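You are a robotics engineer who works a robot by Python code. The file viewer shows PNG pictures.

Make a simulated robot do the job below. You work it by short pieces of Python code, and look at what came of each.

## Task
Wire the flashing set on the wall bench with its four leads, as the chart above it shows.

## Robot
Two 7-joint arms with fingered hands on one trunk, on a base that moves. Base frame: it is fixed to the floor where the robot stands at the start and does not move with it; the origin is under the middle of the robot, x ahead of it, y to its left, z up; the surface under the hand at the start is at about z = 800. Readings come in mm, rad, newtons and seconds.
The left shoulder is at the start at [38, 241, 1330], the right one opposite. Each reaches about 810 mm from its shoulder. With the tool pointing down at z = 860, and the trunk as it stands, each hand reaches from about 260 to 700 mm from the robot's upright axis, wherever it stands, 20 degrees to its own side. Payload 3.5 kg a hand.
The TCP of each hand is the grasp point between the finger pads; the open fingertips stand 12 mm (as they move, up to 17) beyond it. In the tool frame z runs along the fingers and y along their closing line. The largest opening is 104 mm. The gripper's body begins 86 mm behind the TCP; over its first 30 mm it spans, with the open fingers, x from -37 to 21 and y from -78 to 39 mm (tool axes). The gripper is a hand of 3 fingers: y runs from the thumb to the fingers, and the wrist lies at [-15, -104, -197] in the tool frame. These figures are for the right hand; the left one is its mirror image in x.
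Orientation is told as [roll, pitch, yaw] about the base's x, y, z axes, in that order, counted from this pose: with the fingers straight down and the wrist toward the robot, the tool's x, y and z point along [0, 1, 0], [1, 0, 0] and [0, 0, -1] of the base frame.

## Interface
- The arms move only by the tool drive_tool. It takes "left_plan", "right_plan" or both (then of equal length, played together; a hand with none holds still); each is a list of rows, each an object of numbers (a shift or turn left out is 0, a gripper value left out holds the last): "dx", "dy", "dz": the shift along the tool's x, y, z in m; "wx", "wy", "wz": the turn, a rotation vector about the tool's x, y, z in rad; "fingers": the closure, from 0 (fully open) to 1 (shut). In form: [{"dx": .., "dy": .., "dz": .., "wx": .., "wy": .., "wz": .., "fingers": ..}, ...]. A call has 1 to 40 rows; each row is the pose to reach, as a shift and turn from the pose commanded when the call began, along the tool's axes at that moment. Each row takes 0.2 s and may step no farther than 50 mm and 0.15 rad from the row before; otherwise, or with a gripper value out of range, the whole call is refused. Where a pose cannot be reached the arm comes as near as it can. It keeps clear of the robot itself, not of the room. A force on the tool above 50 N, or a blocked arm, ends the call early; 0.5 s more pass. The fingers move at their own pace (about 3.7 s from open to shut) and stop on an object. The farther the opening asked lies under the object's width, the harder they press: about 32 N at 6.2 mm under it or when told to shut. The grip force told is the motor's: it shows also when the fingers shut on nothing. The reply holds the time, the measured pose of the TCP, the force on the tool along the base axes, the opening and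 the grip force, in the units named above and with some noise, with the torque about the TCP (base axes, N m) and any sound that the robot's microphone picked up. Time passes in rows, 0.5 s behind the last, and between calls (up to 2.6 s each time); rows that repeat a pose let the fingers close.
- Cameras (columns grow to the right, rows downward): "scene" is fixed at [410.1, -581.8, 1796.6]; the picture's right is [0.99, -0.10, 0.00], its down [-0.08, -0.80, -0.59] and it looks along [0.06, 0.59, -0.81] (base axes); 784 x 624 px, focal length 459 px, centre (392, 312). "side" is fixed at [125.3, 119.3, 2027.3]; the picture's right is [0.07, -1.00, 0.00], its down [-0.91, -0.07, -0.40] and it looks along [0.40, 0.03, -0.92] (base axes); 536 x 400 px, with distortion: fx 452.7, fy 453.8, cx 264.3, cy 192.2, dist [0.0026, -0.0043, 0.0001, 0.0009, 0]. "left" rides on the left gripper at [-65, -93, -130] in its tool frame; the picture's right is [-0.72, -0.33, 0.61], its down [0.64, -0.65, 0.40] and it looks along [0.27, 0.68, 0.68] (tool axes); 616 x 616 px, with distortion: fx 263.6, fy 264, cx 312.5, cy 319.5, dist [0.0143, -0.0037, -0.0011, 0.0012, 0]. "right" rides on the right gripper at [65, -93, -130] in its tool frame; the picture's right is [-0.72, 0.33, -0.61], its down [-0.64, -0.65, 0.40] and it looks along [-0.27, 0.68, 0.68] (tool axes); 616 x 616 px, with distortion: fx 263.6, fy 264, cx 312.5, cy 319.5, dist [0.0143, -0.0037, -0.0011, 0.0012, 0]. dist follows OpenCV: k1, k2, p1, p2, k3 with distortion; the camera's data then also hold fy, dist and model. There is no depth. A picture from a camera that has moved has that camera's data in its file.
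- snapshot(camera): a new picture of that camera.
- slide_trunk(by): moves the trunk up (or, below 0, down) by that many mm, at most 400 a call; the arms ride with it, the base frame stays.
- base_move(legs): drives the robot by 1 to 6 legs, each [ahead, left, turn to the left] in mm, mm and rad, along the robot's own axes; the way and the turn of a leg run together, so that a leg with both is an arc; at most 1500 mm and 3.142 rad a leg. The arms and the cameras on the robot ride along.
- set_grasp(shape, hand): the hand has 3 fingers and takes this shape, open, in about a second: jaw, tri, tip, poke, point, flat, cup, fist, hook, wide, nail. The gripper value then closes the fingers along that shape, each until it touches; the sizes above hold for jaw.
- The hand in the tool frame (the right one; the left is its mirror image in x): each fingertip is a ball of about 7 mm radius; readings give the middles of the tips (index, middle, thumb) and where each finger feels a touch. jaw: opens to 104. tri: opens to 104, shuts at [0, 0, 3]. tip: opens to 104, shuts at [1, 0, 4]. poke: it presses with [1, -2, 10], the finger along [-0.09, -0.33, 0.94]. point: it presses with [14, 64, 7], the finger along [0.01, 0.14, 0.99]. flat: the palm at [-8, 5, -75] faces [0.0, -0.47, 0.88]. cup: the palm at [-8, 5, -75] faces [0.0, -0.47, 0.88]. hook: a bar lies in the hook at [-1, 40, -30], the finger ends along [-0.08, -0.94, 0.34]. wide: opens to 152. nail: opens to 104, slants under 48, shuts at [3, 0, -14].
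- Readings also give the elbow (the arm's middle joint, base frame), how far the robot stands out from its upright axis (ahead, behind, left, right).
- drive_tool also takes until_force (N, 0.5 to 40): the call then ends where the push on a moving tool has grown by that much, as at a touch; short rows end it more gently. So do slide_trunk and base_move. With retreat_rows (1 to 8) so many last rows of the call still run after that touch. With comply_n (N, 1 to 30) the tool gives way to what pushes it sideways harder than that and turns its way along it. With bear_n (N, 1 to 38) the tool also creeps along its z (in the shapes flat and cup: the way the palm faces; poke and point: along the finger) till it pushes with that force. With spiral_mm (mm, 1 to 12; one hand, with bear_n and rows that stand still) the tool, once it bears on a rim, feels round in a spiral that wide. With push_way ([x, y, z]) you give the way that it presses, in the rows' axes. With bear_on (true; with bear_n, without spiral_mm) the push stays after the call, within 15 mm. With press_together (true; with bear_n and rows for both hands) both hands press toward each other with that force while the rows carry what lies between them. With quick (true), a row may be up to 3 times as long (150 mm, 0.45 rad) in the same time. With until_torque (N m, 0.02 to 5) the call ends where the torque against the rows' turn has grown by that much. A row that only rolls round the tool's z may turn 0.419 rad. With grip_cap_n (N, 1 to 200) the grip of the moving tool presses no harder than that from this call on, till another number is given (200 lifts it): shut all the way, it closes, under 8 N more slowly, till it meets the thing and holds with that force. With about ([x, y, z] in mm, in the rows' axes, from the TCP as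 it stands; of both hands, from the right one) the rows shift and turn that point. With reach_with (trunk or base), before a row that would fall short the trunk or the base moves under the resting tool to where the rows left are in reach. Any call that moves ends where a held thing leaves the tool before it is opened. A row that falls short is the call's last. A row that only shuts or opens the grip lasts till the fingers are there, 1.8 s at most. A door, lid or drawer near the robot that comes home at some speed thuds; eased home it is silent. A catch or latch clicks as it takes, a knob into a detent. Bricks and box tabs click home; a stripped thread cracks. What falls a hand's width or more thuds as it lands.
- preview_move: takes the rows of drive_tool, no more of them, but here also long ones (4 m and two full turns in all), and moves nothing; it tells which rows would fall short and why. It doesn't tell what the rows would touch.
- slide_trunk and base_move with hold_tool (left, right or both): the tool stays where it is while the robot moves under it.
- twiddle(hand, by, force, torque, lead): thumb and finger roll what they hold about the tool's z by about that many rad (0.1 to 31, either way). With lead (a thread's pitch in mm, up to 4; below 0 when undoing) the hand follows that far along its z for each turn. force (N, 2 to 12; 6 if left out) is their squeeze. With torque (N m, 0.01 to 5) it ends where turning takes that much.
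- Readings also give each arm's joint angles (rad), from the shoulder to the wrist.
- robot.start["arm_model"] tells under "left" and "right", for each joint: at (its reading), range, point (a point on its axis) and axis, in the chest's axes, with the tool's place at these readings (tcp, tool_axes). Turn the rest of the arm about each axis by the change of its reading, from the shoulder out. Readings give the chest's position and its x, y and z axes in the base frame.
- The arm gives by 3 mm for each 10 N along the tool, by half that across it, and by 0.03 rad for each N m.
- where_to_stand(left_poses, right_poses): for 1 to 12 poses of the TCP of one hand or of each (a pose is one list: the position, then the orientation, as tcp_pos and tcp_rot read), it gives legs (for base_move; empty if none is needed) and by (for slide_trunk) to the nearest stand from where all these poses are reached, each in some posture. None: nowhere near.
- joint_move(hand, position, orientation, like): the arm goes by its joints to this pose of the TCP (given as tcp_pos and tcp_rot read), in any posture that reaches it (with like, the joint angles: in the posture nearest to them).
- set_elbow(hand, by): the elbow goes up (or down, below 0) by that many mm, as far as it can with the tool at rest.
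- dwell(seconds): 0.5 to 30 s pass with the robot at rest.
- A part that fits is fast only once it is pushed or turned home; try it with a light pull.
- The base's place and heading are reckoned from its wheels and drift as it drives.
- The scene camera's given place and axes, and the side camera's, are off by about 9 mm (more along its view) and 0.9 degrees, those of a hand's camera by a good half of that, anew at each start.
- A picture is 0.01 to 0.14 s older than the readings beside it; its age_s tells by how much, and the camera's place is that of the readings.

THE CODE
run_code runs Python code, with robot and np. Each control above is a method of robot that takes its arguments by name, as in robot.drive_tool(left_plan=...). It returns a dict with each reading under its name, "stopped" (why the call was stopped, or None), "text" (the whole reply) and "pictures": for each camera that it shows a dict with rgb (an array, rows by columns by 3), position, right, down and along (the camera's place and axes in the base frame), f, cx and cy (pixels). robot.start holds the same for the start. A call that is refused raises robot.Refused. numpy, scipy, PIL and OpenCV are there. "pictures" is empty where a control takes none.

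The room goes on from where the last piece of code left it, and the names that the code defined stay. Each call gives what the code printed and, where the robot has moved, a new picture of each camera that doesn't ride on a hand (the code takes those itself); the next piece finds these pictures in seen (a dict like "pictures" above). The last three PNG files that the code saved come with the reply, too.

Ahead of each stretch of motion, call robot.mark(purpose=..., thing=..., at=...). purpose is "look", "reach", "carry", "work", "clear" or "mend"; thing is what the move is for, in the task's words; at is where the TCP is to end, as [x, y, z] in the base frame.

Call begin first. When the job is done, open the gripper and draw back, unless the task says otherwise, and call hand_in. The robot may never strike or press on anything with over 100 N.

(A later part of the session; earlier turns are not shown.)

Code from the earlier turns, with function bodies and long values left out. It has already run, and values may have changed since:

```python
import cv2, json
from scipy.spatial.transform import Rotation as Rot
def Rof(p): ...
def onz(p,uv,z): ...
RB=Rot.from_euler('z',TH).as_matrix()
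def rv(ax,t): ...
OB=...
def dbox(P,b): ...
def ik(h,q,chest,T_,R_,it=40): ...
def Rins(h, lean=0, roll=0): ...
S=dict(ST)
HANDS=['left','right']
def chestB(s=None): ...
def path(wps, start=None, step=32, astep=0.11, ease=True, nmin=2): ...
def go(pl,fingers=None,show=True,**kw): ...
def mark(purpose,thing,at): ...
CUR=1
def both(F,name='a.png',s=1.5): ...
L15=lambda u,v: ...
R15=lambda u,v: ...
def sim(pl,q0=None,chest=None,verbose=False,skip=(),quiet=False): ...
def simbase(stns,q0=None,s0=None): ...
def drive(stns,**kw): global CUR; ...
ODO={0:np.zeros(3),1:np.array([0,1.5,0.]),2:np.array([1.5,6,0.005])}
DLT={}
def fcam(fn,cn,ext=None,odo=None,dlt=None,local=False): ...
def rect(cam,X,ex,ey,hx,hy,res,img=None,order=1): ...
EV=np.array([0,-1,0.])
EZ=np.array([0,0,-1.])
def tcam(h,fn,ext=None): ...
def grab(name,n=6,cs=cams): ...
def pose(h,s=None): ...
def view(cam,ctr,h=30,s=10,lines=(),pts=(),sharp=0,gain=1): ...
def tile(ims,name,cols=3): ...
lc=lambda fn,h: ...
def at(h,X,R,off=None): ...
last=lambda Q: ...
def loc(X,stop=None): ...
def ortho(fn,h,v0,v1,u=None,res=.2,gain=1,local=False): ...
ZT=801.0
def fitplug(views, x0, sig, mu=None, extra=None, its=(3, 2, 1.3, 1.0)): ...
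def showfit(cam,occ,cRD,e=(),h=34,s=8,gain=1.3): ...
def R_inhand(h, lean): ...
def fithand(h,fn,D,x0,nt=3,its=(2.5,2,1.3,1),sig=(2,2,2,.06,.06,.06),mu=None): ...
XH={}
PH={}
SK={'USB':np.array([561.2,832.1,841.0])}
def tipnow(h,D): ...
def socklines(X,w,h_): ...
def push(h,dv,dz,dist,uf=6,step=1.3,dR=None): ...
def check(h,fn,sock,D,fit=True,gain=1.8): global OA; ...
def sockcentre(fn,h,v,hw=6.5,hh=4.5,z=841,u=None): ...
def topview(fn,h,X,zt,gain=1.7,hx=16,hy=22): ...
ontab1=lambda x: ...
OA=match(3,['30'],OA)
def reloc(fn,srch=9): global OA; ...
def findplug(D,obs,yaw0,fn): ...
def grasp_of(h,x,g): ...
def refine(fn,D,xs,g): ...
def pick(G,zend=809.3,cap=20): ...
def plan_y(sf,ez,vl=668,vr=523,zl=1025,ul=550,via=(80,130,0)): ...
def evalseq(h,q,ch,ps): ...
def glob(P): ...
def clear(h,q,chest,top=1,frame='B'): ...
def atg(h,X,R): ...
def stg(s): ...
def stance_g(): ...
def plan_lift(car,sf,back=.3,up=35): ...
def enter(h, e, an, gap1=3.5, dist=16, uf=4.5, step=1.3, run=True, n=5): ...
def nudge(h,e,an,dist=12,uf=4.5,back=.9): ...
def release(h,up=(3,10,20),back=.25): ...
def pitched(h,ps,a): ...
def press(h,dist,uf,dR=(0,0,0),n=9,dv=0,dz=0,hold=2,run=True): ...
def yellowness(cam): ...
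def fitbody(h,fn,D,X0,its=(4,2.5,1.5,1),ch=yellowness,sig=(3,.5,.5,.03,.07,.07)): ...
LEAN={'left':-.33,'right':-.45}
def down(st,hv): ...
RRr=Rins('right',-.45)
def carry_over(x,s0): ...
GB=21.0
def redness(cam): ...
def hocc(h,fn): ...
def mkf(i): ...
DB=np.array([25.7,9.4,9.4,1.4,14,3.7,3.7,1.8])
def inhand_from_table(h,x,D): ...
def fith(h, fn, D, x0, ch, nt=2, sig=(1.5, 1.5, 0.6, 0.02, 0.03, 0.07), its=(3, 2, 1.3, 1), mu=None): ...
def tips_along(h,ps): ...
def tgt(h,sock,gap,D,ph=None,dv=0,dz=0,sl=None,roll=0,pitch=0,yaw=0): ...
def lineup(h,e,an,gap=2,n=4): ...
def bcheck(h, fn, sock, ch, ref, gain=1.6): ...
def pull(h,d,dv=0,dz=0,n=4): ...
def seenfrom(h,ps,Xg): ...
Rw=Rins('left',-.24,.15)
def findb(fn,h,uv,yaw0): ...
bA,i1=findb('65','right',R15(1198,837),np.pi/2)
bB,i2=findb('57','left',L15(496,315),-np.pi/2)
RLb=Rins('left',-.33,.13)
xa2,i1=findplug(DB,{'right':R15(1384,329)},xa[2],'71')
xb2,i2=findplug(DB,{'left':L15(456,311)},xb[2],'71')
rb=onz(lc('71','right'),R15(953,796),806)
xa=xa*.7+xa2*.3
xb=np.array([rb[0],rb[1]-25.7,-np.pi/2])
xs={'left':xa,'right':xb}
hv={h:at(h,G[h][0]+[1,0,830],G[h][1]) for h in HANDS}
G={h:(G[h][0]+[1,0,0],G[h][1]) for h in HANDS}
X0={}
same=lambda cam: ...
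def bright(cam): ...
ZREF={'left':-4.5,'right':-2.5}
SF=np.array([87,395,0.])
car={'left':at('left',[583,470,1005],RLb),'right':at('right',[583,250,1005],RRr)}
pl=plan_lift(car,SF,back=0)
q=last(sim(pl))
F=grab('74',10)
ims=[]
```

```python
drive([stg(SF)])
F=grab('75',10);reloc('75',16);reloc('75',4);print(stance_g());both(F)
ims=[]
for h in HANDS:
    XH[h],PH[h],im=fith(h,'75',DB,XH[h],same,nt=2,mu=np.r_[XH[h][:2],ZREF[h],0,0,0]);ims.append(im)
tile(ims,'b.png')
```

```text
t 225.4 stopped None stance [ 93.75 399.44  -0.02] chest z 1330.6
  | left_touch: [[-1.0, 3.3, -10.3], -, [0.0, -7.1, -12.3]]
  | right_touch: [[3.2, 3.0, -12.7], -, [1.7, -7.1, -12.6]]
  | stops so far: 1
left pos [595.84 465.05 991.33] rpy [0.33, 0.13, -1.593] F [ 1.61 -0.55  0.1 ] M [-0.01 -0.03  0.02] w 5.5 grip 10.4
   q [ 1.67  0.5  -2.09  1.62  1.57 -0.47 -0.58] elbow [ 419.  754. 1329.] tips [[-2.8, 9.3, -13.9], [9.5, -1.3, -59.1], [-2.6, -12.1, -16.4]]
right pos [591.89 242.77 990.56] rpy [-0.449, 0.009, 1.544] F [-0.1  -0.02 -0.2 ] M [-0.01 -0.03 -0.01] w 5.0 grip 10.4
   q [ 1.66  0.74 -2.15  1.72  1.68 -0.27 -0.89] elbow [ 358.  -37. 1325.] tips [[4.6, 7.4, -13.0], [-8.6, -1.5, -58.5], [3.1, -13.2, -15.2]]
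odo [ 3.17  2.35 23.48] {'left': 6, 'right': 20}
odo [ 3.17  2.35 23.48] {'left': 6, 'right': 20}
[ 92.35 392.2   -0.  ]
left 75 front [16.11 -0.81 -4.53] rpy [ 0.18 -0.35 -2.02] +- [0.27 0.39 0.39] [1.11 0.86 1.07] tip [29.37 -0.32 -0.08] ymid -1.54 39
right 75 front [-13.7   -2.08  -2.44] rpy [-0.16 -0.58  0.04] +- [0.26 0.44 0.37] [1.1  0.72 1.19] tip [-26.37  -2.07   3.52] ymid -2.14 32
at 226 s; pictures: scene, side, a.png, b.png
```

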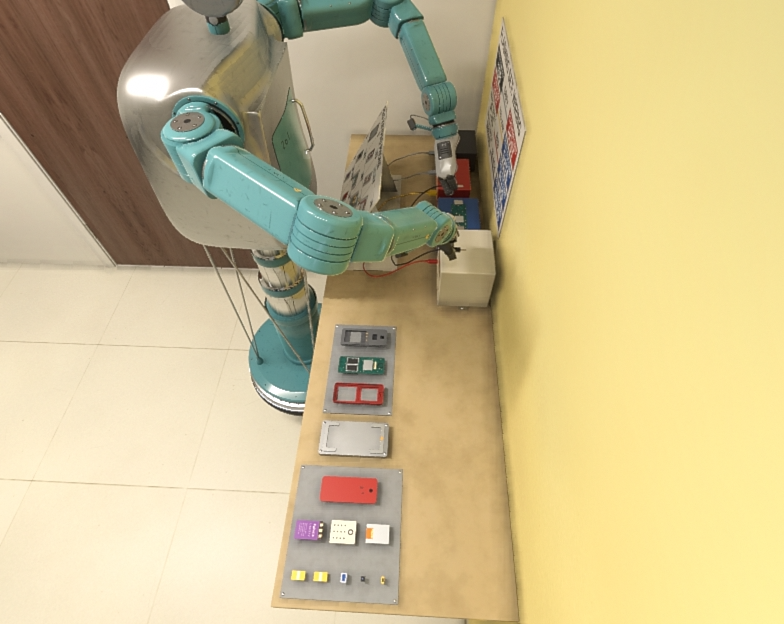

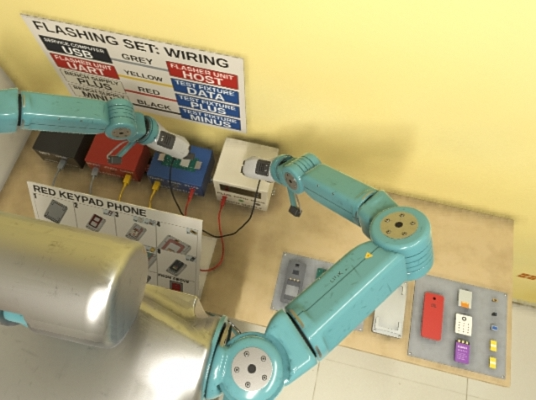

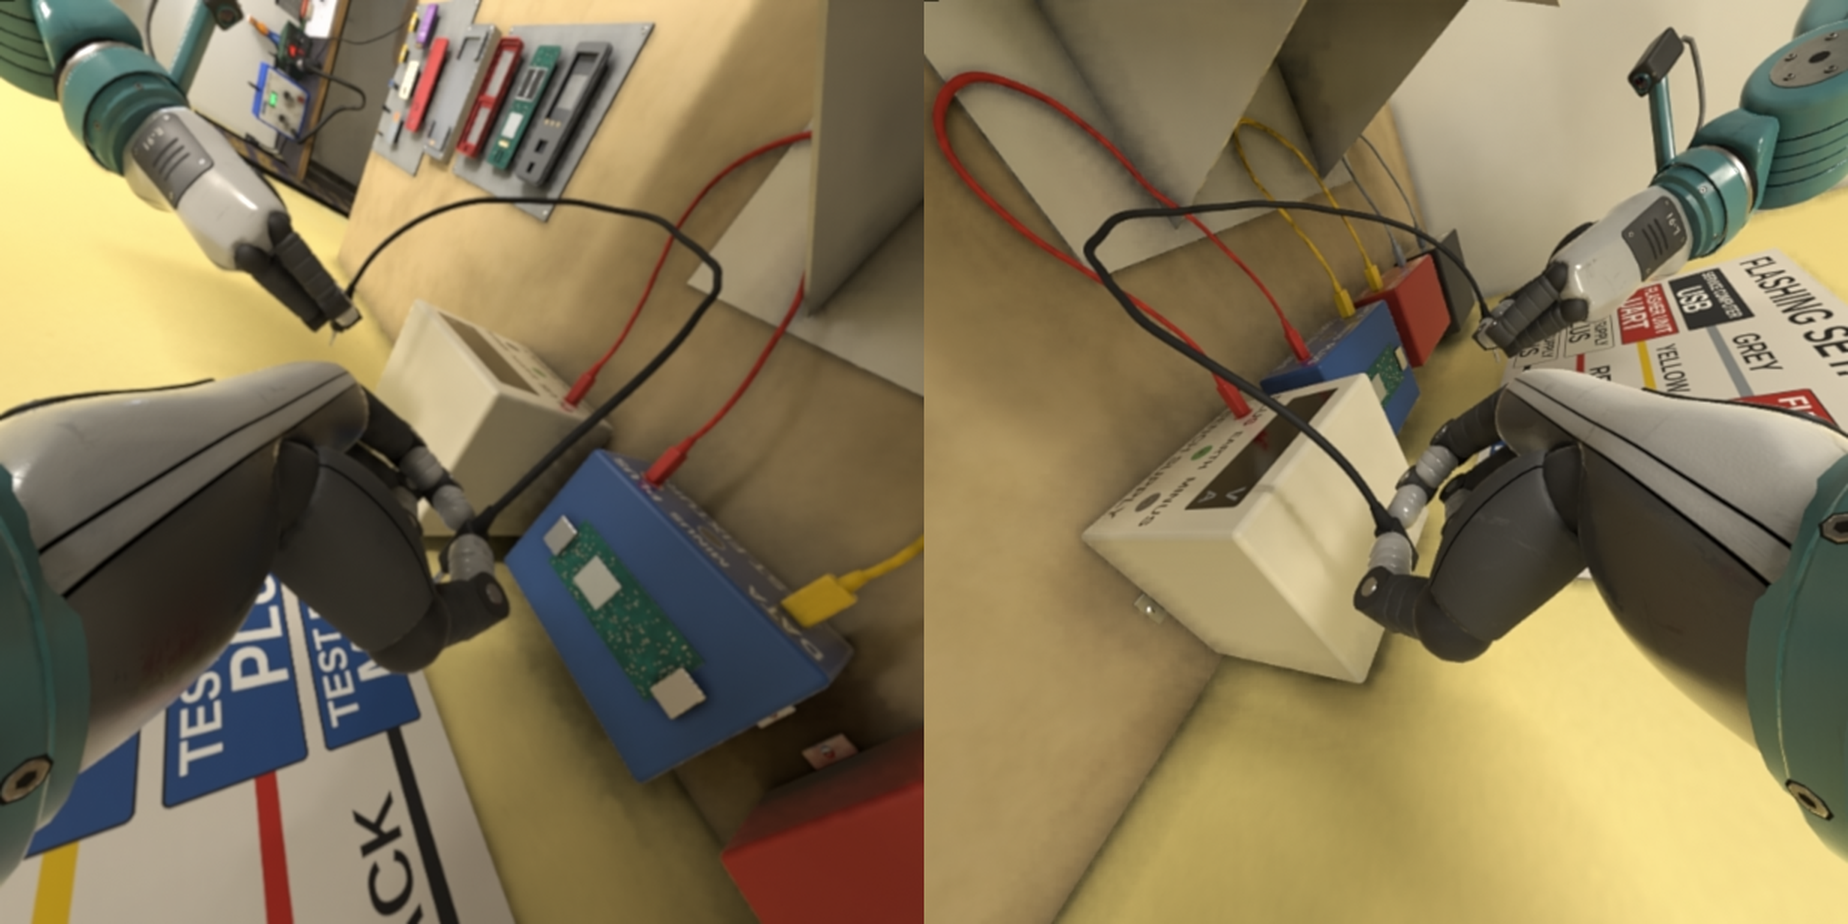

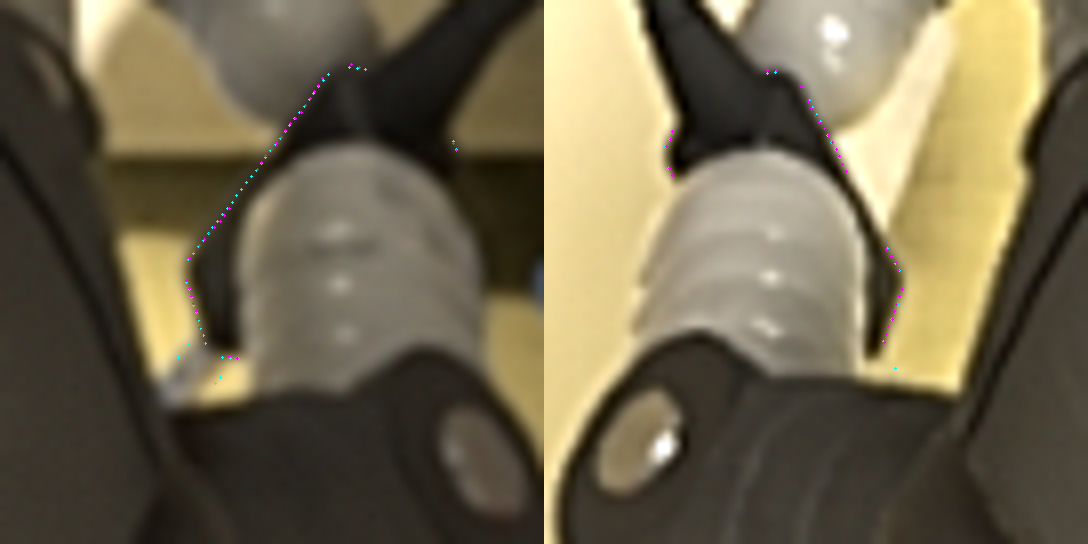

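```python
I3=np.eye(3)
OB['dataplug']=(np.array([548.7,544.6,840.5]),I3,np.array([13,7.2,5.6]));OB['fplug']=(np.array([548.7,441.9,840.5]),I3,np.array([13,5.3,5.3]));OB['splug']=(np.array([549.2,346.9,840.5]),I3,np.array([13,5,5]))
def ph_of(h,x): return x[:3],R_inhand(h,LEAN[h])@Rot.from_rotvec(x[3:]).as_matrix()
for X in ([514,250,850],[514,250,862],[512,250,875]):
    print(X,seenfrom('right',atg('right',X,RRr),SK['FM']+[-5,0,0]))
pre=tgt('left','FM',4,DB,ph=ph_of('left',np.array([15.9,-3,-4.5,0,0,.05])),roll=.13,dz=.5,pitch=.01);Ru=Rins('left',-.22,.13)
pl=path({'left':[atg('left',[560,470,962],Ru),atg('left',[530,478,903],Ru),atg('left',[522,486,872],Rins('left',-.25,.13)),pre],
     'right':[atg('right',[525,235,978],RRr),atg('right',[512,235,920],RRr),atg('right',[513,240,885],RRr),atg('right',[514,245,862],RRr)]},step=19)
pl={h:pl[h]+pl[h][-1:] for h in HANDS};Q=sim(pl)
for h in HANDS: print(tips_along(h,pl[h]))
end=tgt('left','FM',-16,DB,ph=ph_of('left',np.array([15.9,-3,-4.5,0,0,.05])),roll=.13);sim({'left':[pre,end]},last(Q));
```

```text
[514, 250, 850] (array([379., 243.]), 5.5, array([408., 149., 929.]))
[514, 250, 862] (array([370., 245.]), 7.8, array([408., 149., 941.]))
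[512, 250, 875] (array([361., 248.]), 10.1, array([406., 149., 954.]))
left 14 rows, unreached 0 margin (0.45, 3, 6) dq 0.08 end q [ 1.27  0.51 -2.1   1.49  1.18 -0.29 -0.5 ] elbow [ 395.  755. 1221.] [(13.3, 'dataplug', 'thumb', 12), (14.7, 'fplug', 'dip', 12), (15.9, 'card', 'cam', 6), (23.7, 'blue', 'mid', 12)]
right 14 rows, unreached 0 margin (0.39, 3, 1) dq 0.18 end q [ 1.15  0.76 -1.96  1.64  0.82 -0.16 -0.37] elbow [ 323.  -38. 1213.] [(34.7, 'psu', 'mid', 12), (54.9, 'table', 'ttip', 12), (66.5, 'splug', 'fing', 12), (112.8, 'wall', 'mid', 0)]
arm-arm 126
[[618, 997], [613, 989], [606, 977], [599, 964], [592, 950], [583, 935], [574, 919], [567, 903], [561, 888], [557, 873], [556, 857], [557, 846], [558, 841], [558, 841]]
[[612, 998], [596, 995], [578, 988], [564, 980], [557, 971], [552, 957], [548, 941], [546, 924], [546, 907], [547, 889], [547, 873], [548, 862], [548, 858], [548, 858]]
left 2 rows, unreached 0 margin (0.43, 3, 1) dq 0.21 end q [ 1.3   0.46 -2.14  1.4   1.39 -0.25 -0.67] elbow [ 402.  743. 1225.] [(3.0, 'fplug', 'fing', 1), (3.9, 'blue', 'mid', 1), (8.4, 'dataplug', 'thumb', 1), (15.9, 'card', 'fore', 0)]
arm-arm 150
at 226 s; pictures: none, as the robot has not moved
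```

```python
RB_=.08
pre=tgt('left','FM',4,DB,ph=ph_of('left',np.array([15.9,-3,-4.5,0,0,.05])),roll=RB_,dz=.5,pitch=.01);Ru=Rins('left',-.22,.11)
pl=path({'left':[atg('left',[560,470,962],Ru),atg('left',[528,478,906],Ru),atg('left',[520,486,874],Rins('left',-.24,.1)),pre],
     'right':[atg('right',[525,235,978],RRr),atg('right',[512,235,920],RRr),atg('right',[513,240,885],RRr),atg('right',[514,245,858],RRr)]},step=19)
pl={h:pl[h]+pl[h][-1:] for h in HANDS};Q=sim(pl)
mark('carry','black lead plug to fixture MINUS',pre[0])
go(pl)
print({h:clear(h,S[h+'_joint angles'],chestB(),3) for h in HANDS})
F=grab('76',16);reloc('76',3);both(F)
cr=fcam('76','right')
tile([view(fcam('76','left'),(305,372),34,8,sharp=1,gain=2.6),view(cr,SK['FM']+[-8,0,0],17,16,sharp=1,gain=2.2),view(cr,SK['FM']+[-8,0,0],17,16,pts=[SK['FM'],SK['FM']-[10,0,0]],sharp=1,gain=2.2)],'b.png')
```

```text
left 14 rows, unreached 0 margin (0.44, 3, 7) dq 0.07 end q [ 1.26  0.52 -2.1   1.48  1.29 -0.23 -0.61] elbow [ 392.  760. 1220.] [(12.0, 'dataplug', 'thumb', 12), (14.1, 'card', 'fore', 13), (15.0, 'fplug', 'dip', 12), (23.7, 'blue', 'mid', 12)]
right 14 rows, unreached 0 margin (0.39, 3, 1) dq 0.18 end q [ 1.14  0.76 -1.96  1.63  0.82 -0.15 -0.37] elbow [ 324.  -36. 1210.] [(34.7, 'psu', 'mid', 12), (50.9, 'table', 'ttip', 12), (64.8, 'splug', 'fing', 12), (112.9, 'wall', 'mid', 0)]
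arm-arm 126
t 228.6 stopped None stance [ 93.8  399.75  -0.02] chest z 1330.8
  | left_touch: [[-2.3, 2.2, -12.3], -, [-2.2, -6.7, -14.0]]
  | right_touch: [[3.2, 3.4, -12.4], -, [1.8, -6.4, -12.5]]
  | left joints allow a turn about the tool's z of: [0.0, 0.0]
  | right joints allow a turn about the tool's z of: [1.396, -0.175]
  | stops so far: 1
left pos [534.32 486.93 831.96] rpy [0.317, 0.077, -1.647] F [-0.36 -0.26 -0.2 ] M [-0.    0.03 -0.01] w 6.2 grip 9.9
   q [ 1.3   0.5  -2.16  1.47  1.3  -0.18 -0.58] elbow [ 395.  757. 1226.] tips [[-4.2, 7.4, -13.4], [9.5, -1.3, -59.1], [-2.8, -12.2, -16.6]]
right pos [521.16 241.84 846.81] rpy [-0.449, 0.001, 1.544] F [ 0.3   0.05 -0.1 ] M [0.03 0.01 0.02] w 5.0 grip 10.0
   q [ 1.13  0.76 -1.94  1.63  0.87 -0.16 -0.43] elbow [ 321.  -36. 1206.] tips [[4.7, 7.6, -14.1], [-8.6, -1.5, -58.5], [3.1, -13.2, -15.2]]
{'left': [(11.4, 'dataplug', 'thumb'), (12.9, 'fplug', 'dip'), (17.6, 'card', 'fore')], 'right': [(33.6, 'psu', 'mid'), (51.8, 'table', 'ttip'), (65.6, 'splug', 'fing')]}
odo [ 3.03  2.61 23.48] {'left': 2, 'right': 3}
view origin 271 338
view origin 355 223
view origin 355 223
at 229 s; pictures: scene, side, a.png, b.png
```

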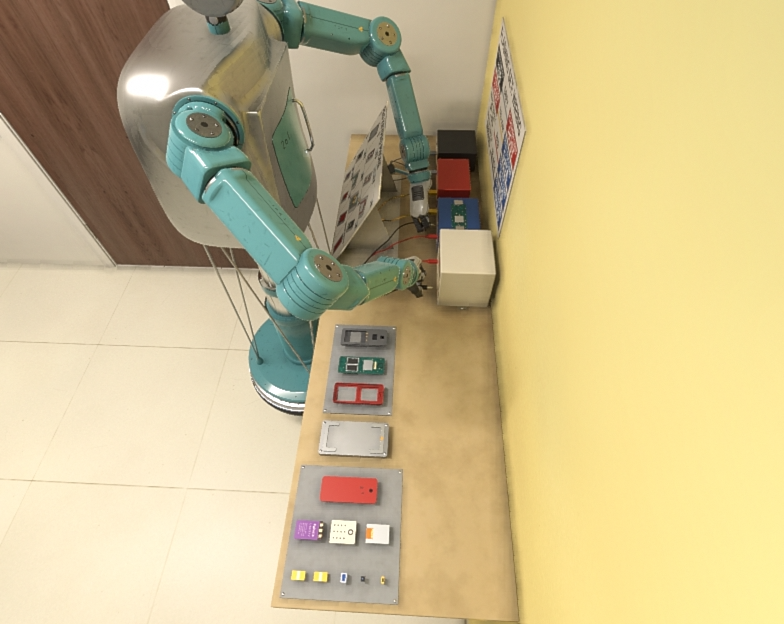

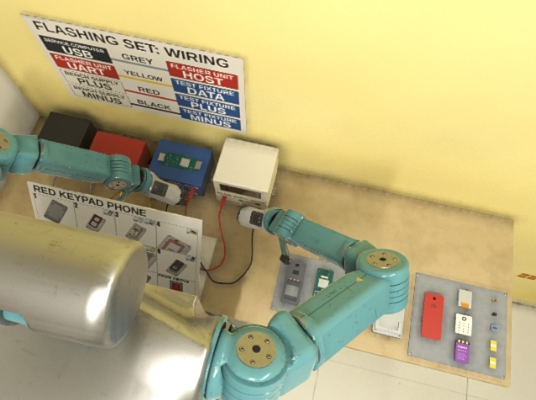

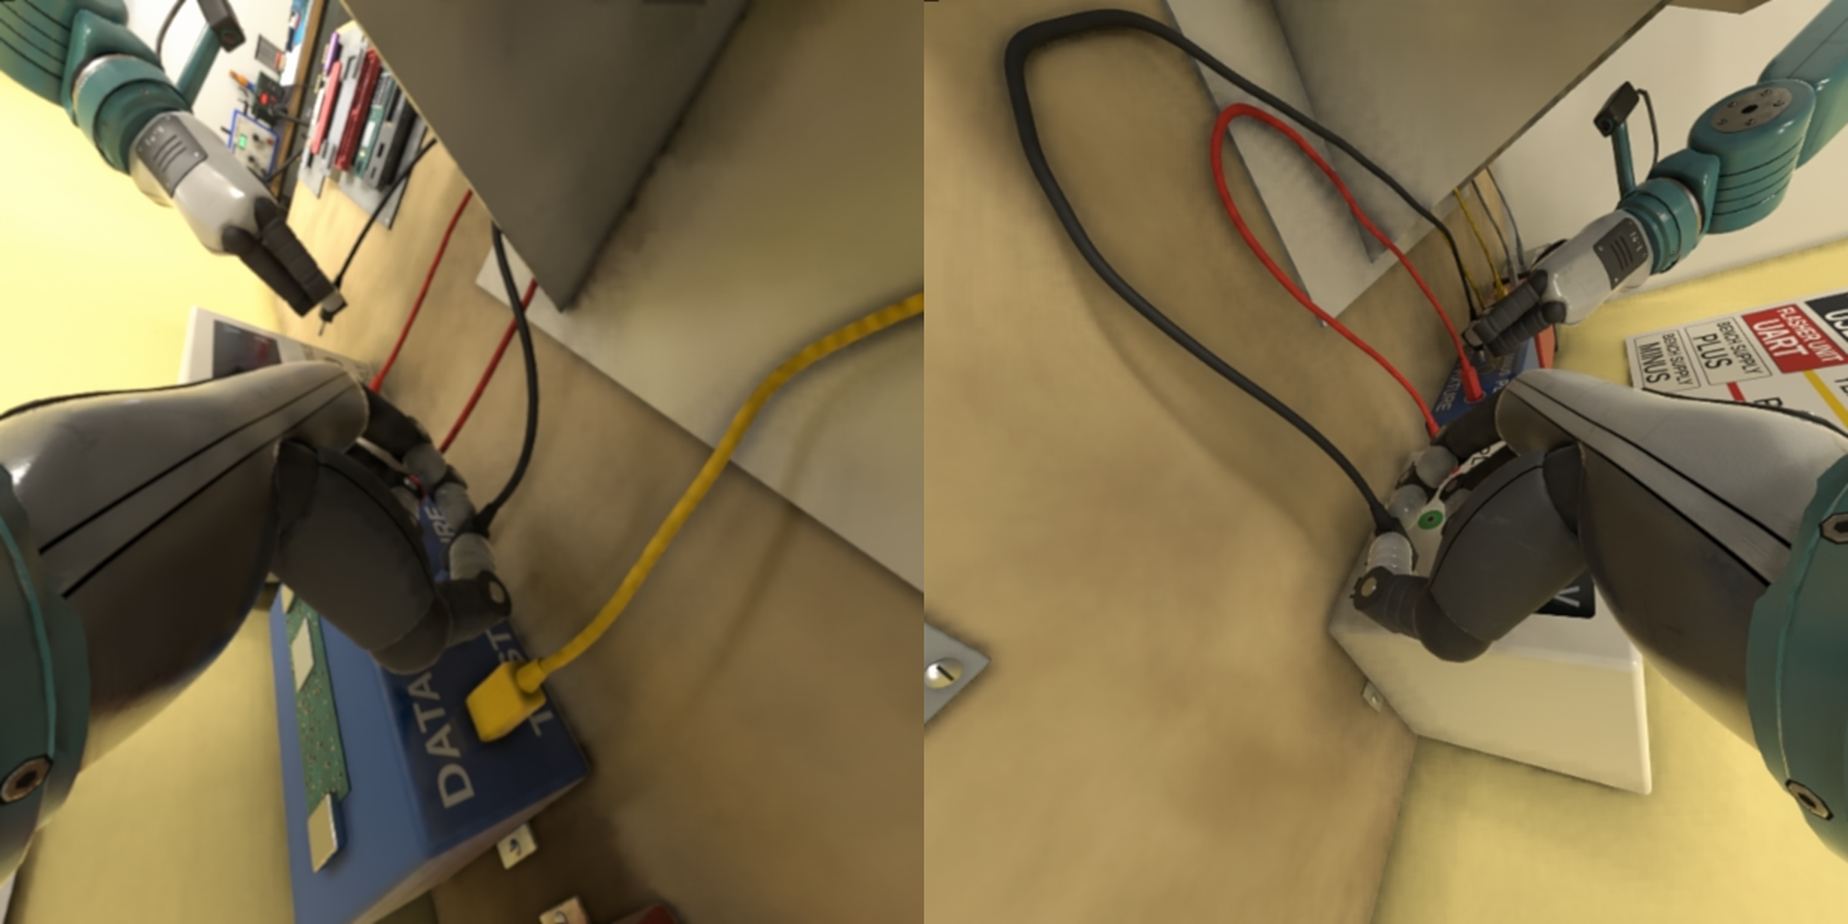

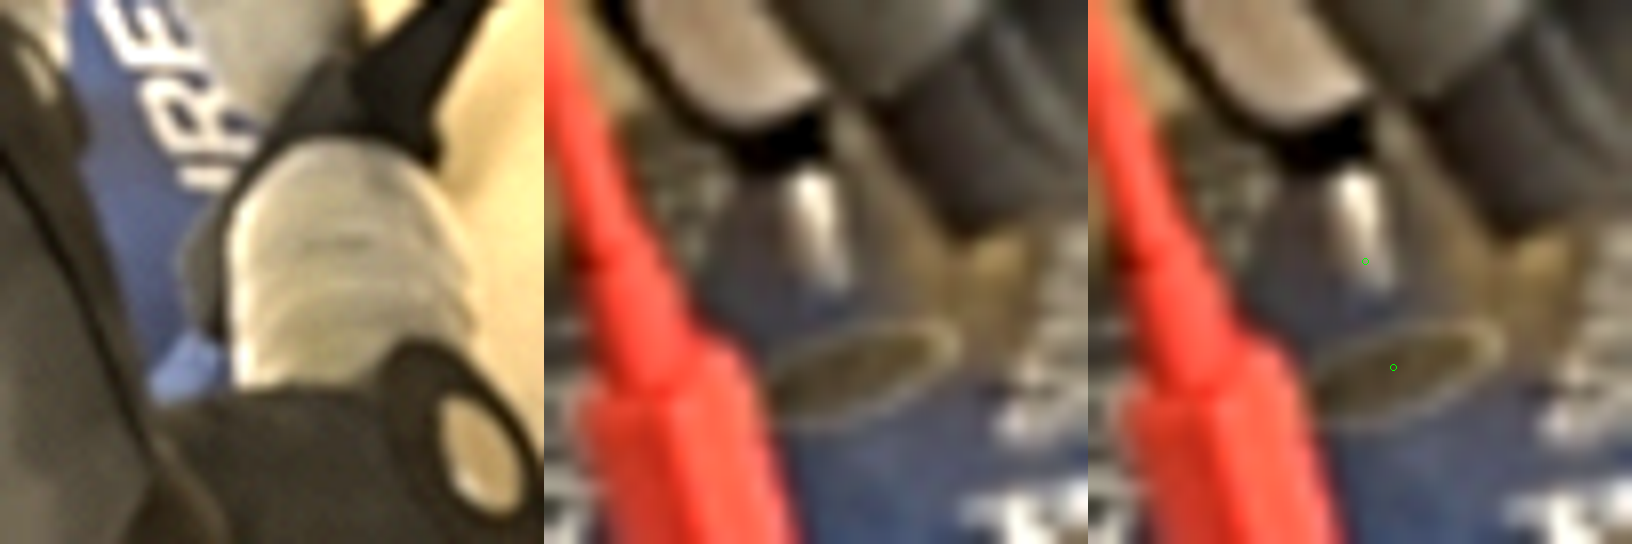

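```python
print([k for k in OA if k[1]=='76'],DLT[('76','left')])
ims=[]
x0=np.array([15.8,-.8,-4.5,0,0,0])
xA,pA,im=fith('left','76',DB,x0,bright,nt=1,mu=x0);ims.append(im)
xB,pB,im=fithand('left','76',DB,xA,nt=1,sig=(1.5,1.5,.6,.02,.03,.07),mu=x0);ims.append(im)
def tipang(h,fn,ph):
    tc=tcam(h,fn);gc=fcam(fn,h);c_,Rp=ph;M=Rof(gc).T@Rof(tc);d=M@Rp[:,0];tp=gc['position']+M@(c_+Rp[:,0]*DB[4]-tc['position'])
    return tp,np.degrees([0,-np.arcsin(d[2]),np.arctan2(d[1],d[0])]),d
for p_ in (pA,pB): tp,an,d=tipang('left','76',p_);print(tp-SK['FM'],an)
ims.append(view(cr,SK['FM']+[-8,0,0],17,16,lines=[(tp,tp-14*d)],pts=[SK['FM']],sharp=1,gain=2.2))
tile(ims,'a.png')
def faceshift(fa,ha,fb,hb,v,z,hw,hh,u=561.7):
    A_=rect(fcam(fa,ha),[u,v,z],EV,EZ,hw,hh,.1,order=3).astype(np.float32);B_=rect(fcam(fb,hb),[u,v,z],EV,EZ,hw+3,hh+3,.1,order=3).astype(np.float32)
    cc_=cv2.matchTemplate(B_,A_,cv2.TM_CCOEFF_NORMED);iy,ix=np.unravel_index(cc_.argmax(),cc_.shape);return np.round([-(ix-30)*.1,-(iy-30)*.1,cc_.max()],2)
for fa,ha in (('59','left'),('61','left'),('65','left'),('42','right')):
    print(fa,ha,'ring',sockcentre(fa,ha,492,5,5,u=561.7)[1:],'DATA label',faceshift(fa,ha,'76','left',548,861,12,8),'URE',faceshift(fa,ha,'76','left',438,817,8,6))
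tile([ortho('76','left',400,600,res=.2,gain=1.8,u=561.7),ortho('61','left',400,600,res=.2,gain=1.8,u=561.7)],'b.png',1)
```

```text
[('ch710_1030', '76', 'right'), ('ch710_1085', '76', 'right'), ('ch770_1030', '76', 'right'), ('VA', '76', 'left'), ('bpcb', '76', 'left')] [-0.1   0.49 -0.04 -0.    0.   -0.  ]
left 76 front [15.45 -1.99 -4.82] rpy [0.04 0.97 0.26] +- [0.36 0.5  0.41] [1.13 1.11 1.45] tip [28.61 -2.06 -0.06] ymid -2.15 37
left 76 front [15.84 -1.18 -4.47] roll,pitch,yaw deg [-0.   -0.36 -2.49] +- [0.91 0.43 0.54] [1.15 1.61 1.32] tip [29.1  -0.57 -0.02] ymid -2.08 19
[-4.04 -1.22  0.58] [ 0.    1.67 -2.62]
[-3.64 -2.73  0.58] [ 0.    0.55 -5.47]
view origin 355 223
59 left ring [492.2  841.05   0.88] DATA label [0.5  0.4  0.16] URE [ 3.   -3.    0.35]
61 left ring [492.35 841.15   0.91] DATA label [0.4  0.4  0.09] URE [ 3.   -3.    0.24]
65 left ring [492.35 841.35   0.96] DATA label [ 0.1  -0.2   0.93] URE [-3.    3.    0.26]
42 right ring [491.75 841.25   0.91] DATA label [0.9  0.1  0.64] URE [ 0.9 -0.1  0.9]
at 229 s; pictures: a.png, b.png
```

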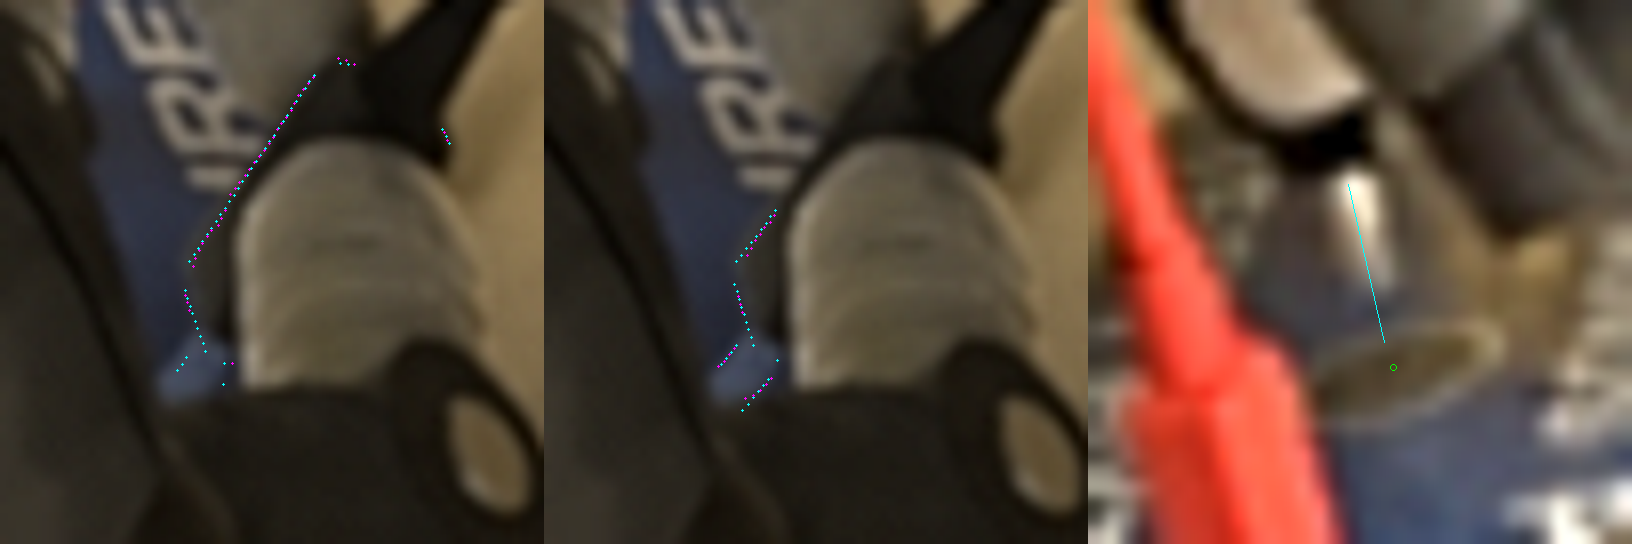

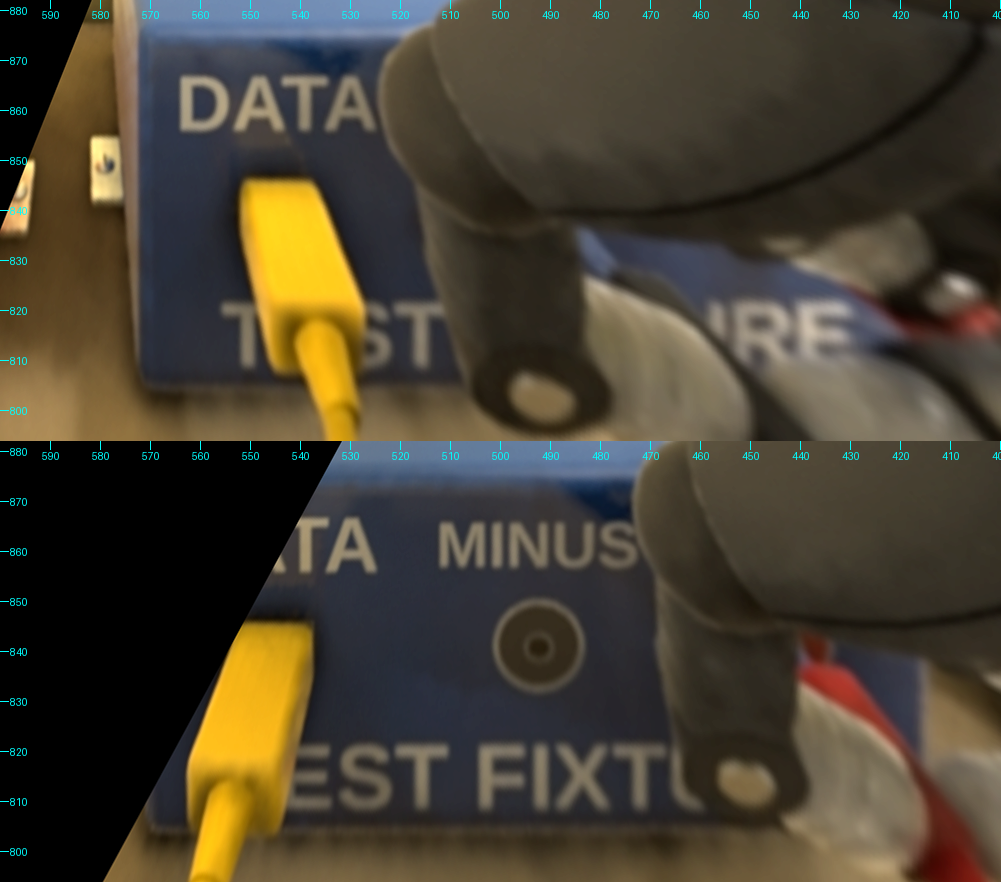

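```python
XH['left'],PH['left']=xA,pA
mark('work','black lead plug into fixture MINUS',tgt('left','FM',-13,DB,roll=RB_)[0])
S0=enter('left',np.array([-4.0,-1.7,.15]),np.array([0,1.0,-2.5]),gap1=2.2,n=4,dist=17,uf=4)
def kcheck(h,fn,sock,off,x0=None,gain=2.4):
    o='right' if h=='left' else 'left'
    grab(fn,14);reloc(fn,3);x0=XH[h].copy() if x0 is None else x0
    XH[h],PH[h],im=fith(h,fn,DB,x0,bright,nt=1,mu=np.r_[x0[:3],0,0,0],its=(4,2.5,1.5,1))
    tp,an,d=tipang(h,fn,PH[h]);e=tp-SK[sock]-off;print('tip - socket',e,an,'F',RB.T@np.array(S[h+'_contact_force']))
    ct=(305,372) if h=='left' else (322,370)
    tile([im,view(fcam(fn,h),ct,136,2,gain=1.5),view(fcam(fn,o),SK[sock]+[-8,0,0],17,16,pts=[tp,tp-14*d],sharp=1,gain=gain)],'a.png');return e,an
e,an=kcheck('left','77','FM',np.array([0,.6,.4]))
```

```text
left 17 rows, unreached 0 margin (0.46, 3, 0) dq 0.09 end q [ 1.26  0.5  -2.09  1.42  1.31 -0.21 -0.61] elbow [ 395.  753. 1219.] [(4.4, 'blue', 'mid', 16), (5.2, 'fplug', 'fing', 16), (6.6, 'dataplug', 'thumb', 12), (7.5, 'card', 'fore', 3)]
arm-arm 151
t 232.1 stopped stopped in row 14 (left hand): the force on the tool changed by as much as was asked; the commanded pose now lies on the row's line, as far along as the tool got stance [ 93.81 399.66  -0.02] chest z 1330.8
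  | left_touch: [[0.8, 3.5, -9.2], -, [0.1, -6.8, -11.6]]
  | right_touch: [[4.9, 2.6, -13.5], -, [4.7, -7.4, -14.4]]
  | left joints allow a turn about the tool's z of: [0.0, -1.92]
  | stops so far: 1
  | stopped in row 14 (left hand): the force on the tool changed by as much as was asked; the commanded pose now lies on the row's line, as far along as the tool got
left pos [544.97 487.69 830.86] rpy [0.331, 0.081, -1.601] F [ 0.09 -1.2   0.4 ] M [-0.02  0.02 -0.01] w 4.7 grip 21.7
   q [ 1.25  0.51 -2.09  1.45  1.2  -0.22 -0.5 ] elbow [ 393.  758. 1218.] tips [[-3.7, 8.2, -13.7], [9.5, -1.3, -59.1], [-3.4, -11.6, -15.4]]
tip - socket by readings [ 6.52  0.47 -0.6 ]
odo [ 3.05  2.73 23.37] {'left': 4, 'right': 3}
left 77 front [14.8  -2.95 -4.24] rpy [-0.12  1.26  3.86] +- [0.3  0.81 0.42] [1.14 1.08 2.38] tip [27.91 -3.89  0.58] ymid -1.48 31
tip - socket [ 6.3   2.15 -0.84] [0.   0.85 3.55] F [ 0.09 -1.2   0.4 ]
view origin 169 236
view origin 355 223
at 232 s; pictures: scene, side, a.png
```

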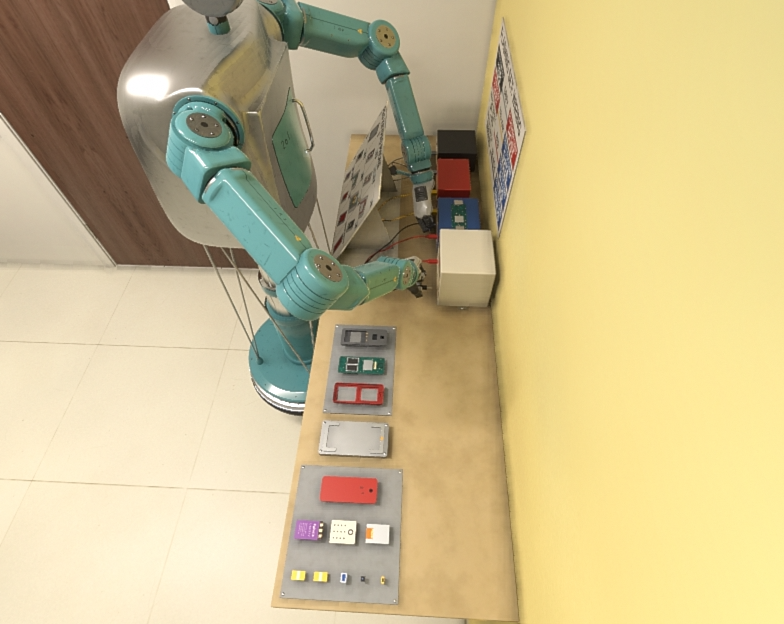

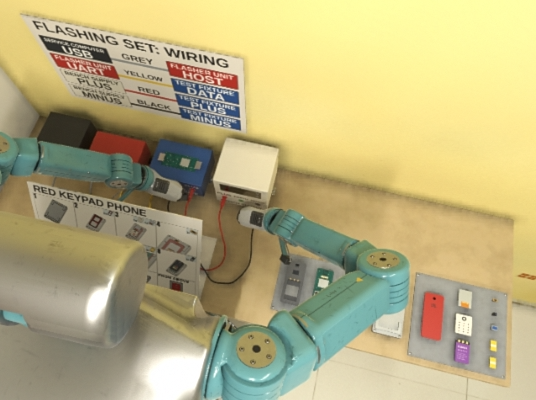

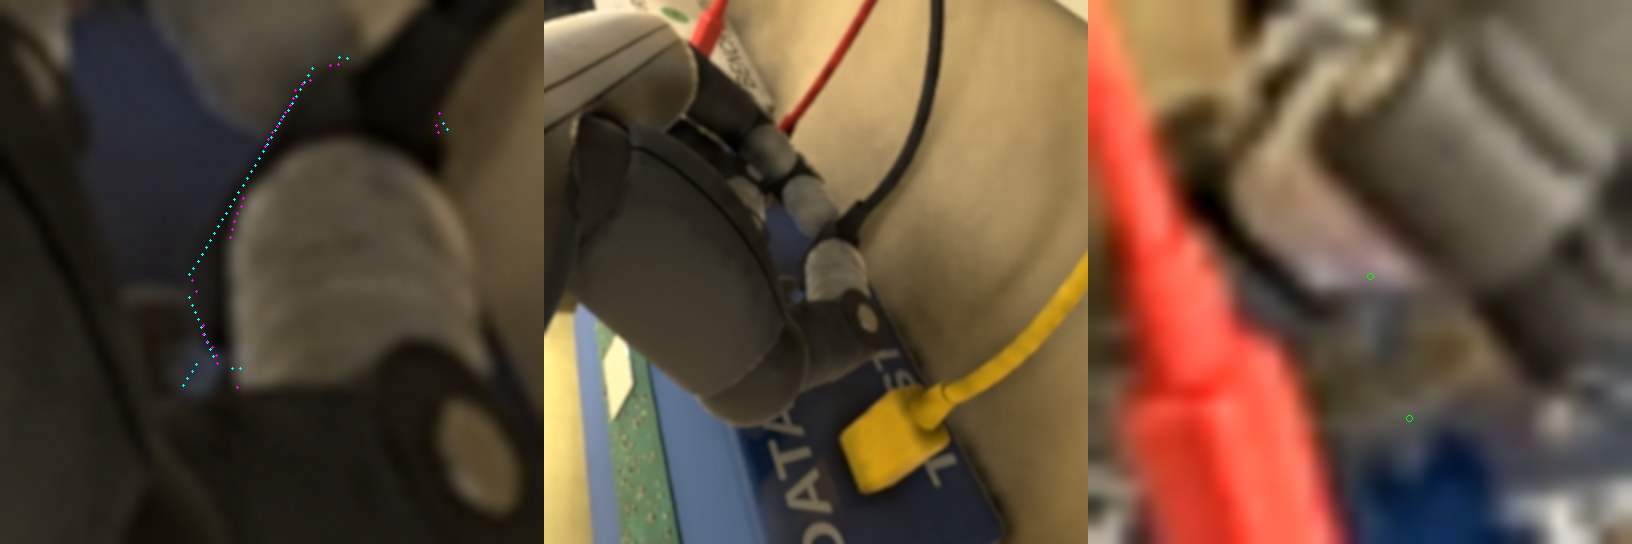

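```python
press('left',16.5,17,dv=1.2,dz=.5,n=12)
print(RB.T@np.array(S['left_mean force']),clear('left',S['left_joint angles'],chestB(),3))
e,an=kcheck('left','78','FM',np.array([0,.6,.4]),x0=np.array([12.5,-2,-5.4,0,0,0]))
```

```text
left 14 rows, unreached 0 margin (0.47, 3, 0) dq 0.02 end q [ 1.25  0.49 -2.07  1.38  1.46 -0.23 -0.76] elbow [ 395.  750. 1217.] [(-4.1, 'blue', 'mid', 11), (5.6, 'fplug', 'fing', 5), (5.8, 'dataplug', 'thumb', 9), (17.7, 'card', 'fore', 0)]
arm-arm 153
t 235.0 stopped None stance [ 93.7  399.74  -0.02] chest z 1330.6
  | left_mean force: [-13.51, 0.34, 1.13]
  | left_touch: [[-1.1, 3.1, -8.5], -, [-1.1, -6.6, -9.9]]
  | right_mean force: [-0.09, 0.1, 0.06]
  | right_touch: [[4.3, 2.8, -11.7], -, [3.1, -7.0, -12.1]]
  | left joints allow a turn about the tool's z of: [0.0, 0.0]
  | heard: snap
  | stops so far: 1
left pos [555.75 487.09 831.64] rpy [0.327, 0.081, -1.604] F [-12.06  -1.85   0.9 ] M [ 0.01 -0.11  0.04] w 3.6 grip 22.1
   q [ 1.26  0.48 -2.1   1.39  1.42 -0.22 -0.71] elbow [ 397.  749. 1217.] tips [[-4.3, 7.6, -12.8], [9.5, -1.3, -59.1], [-4.2, -12.8, -15.2]]
SNAP [10.83 -0.59  0.81] F [-12.06  -1.85   0.9 ]
[-13.39  -1.82   1.13] [(1.7, 'blue', 'mid'), (5.6, 'fplug', 'fing'), (7.5, 'dataplug', 'thumb')]
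odo [ 2.91  2.69 23.24] {'left': 4, 'right': 3}
left 78 front [13.72 -2.47 -5.09] rpy [ 0.21 -1.3   0.5 ] +- [0.26 0.39 0.39] [1.11 0.94 1.17] tip [27.06 -2.59 -0.85] ymid -2.12 39
tip - socket [15.03 -0.04  0.5 ] [ 0.   -1.17 -0.16] F [-12.06  -1.85   0.9 ]
view origin 169 236
view origin 355 224
at 235 s; pictures: scene, side, a.png
```

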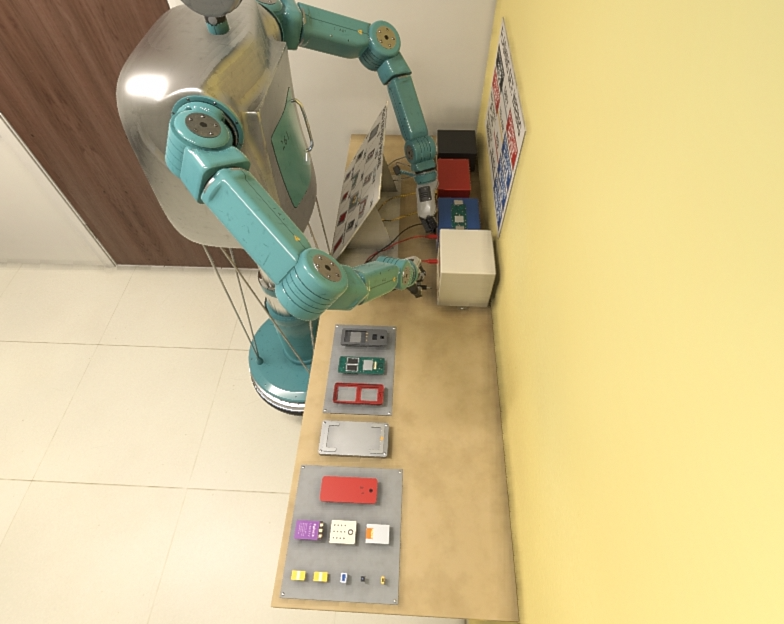

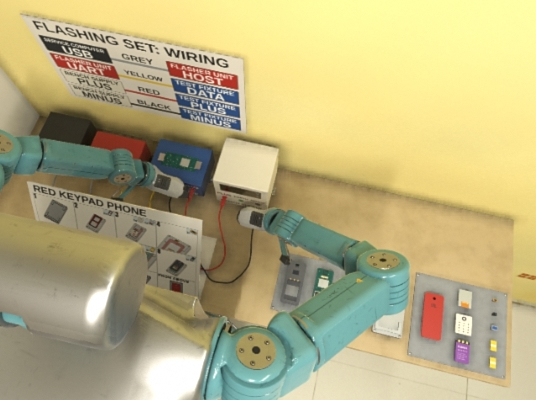

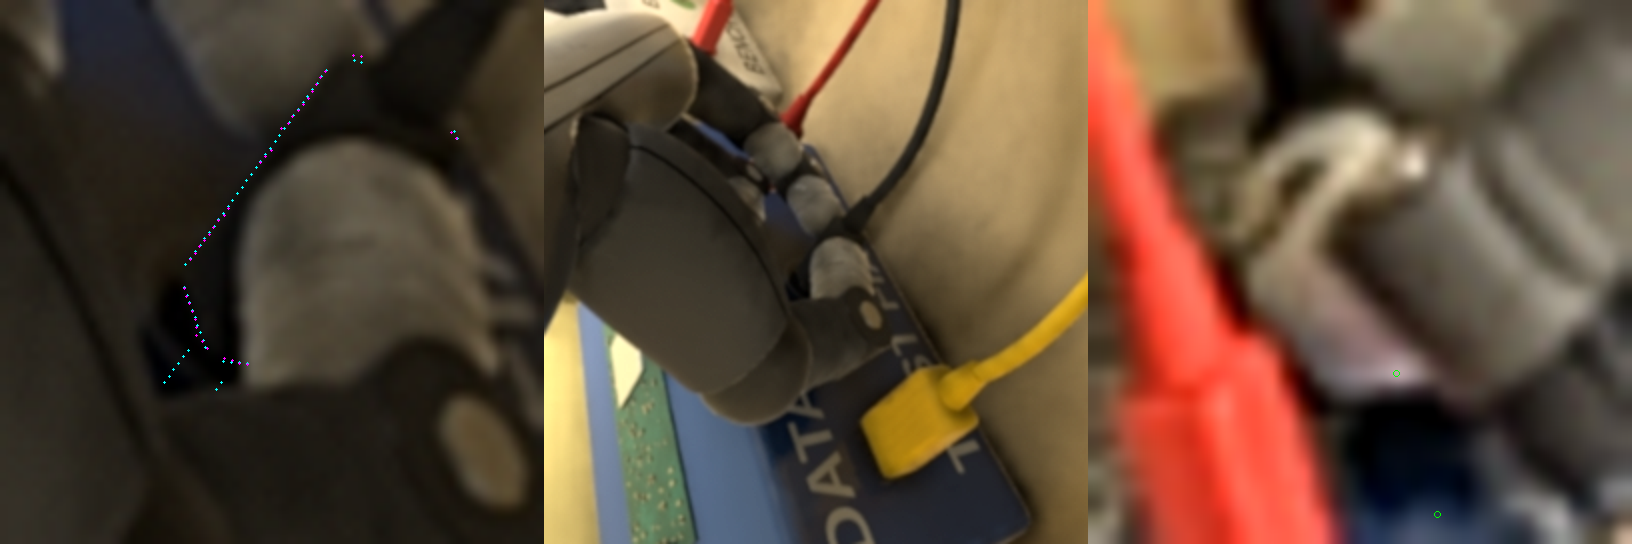

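```python
pull('left',10.6,dv=-1.2,dz=0)
e,an=kcheck('left','79','FM',np.array([0,.6,.4]),x0=np.array([15.5,-1.5,-4.7,0,0,0]))
for X in ([548,480,890],[548,470,905],[545,440,900]):
    ps=atg('left',X,Rw);q1,_=ik('left',np.array(S['left_joint angles']),chestB(),*ps)
    print(X,seenfrom('left',ps,SK['SM']),seenfrom('left',ps,SK['FM'])[:2],clear('left',q1,chestB(),2))
```

```text
t 236.3 stopped None stance [ 93.8  399.75  -0.02] chest z 1331.1
  | left_mean force: [3.58, -1.28, -1.14]
  | left_touch: [[-0.6, 2.8, -9.1], -, [1.5, -7.0, -9.9]]
  | right_mean force: [0.13, 0.07, -0.29]
  | right_touch: [[3.1, 3.0, -12.7], -, [2.5, -6.8, -12.0]]
  | left joints allow a turn about the tool's z of: [0.0, 0.0]
  | stops so far: 1
left pos [552.47 487.41 831.52] rpy [0.333, 0.08, -1.599] F [ 3.3 -1.6 -0.9] M [-0.01  0.03  0.03] w 3.5 grip 22.1
   q [ 1.25  0.5  -2.07  1.42  1.29 -0.23 -0.6 ] elbow [ 392.  755. 1218.] tips [[-3.0, 8.0, -12.6], [7.7, -2.3, -59.1], [-2.0, -12.5, -14.8]]
moved [-3.28  0.33 -0.12] F [ 3.74 -0.69 -1.14]
odo [ 2.94  2.73 23.3 ] {'left': 4, 'right': 3}
left 79 front [15.03 -4.17 -3.79] rpy [-0.05  0.65  5.82] +- [0.3  0.58 0.39] [1.13 1.05 1.75] tip [28.15 -5.59  0.88] ymid -2.0 30
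tip - socket [14.14  3.7  -0.6 ] [0.   0.02 5.58] F [ 3.3 -1.6 -0.9]
view origin 169 236
view origin 355 223
[548, 480, 890] (array([253., 225.]), 23.8, array([ 464.,  560., 1001.])) (array([354., 382.]), 17.4) [(10.1, 'blue', 'tip'), (37.6, 'fplug', 'dip')]
[548, 470, 905] (array([266., 233.]), 21.9, array([ 464.,  550., 1016.])) (array([373., 393.]), 20.5) [(21.9, 'blue', 'tip'), (31.0, 'card', 'cam')]
[545, 440, 900] (array([269., 246.]), 13.3, array([ 461.,  520., 1011.])) (array([392., 434.]), 6.7) [(19.3, 'blue', 'tip'), (25.6, 'psu', 'fing')]
at 236 s; pictures: scene, side, a.png
```

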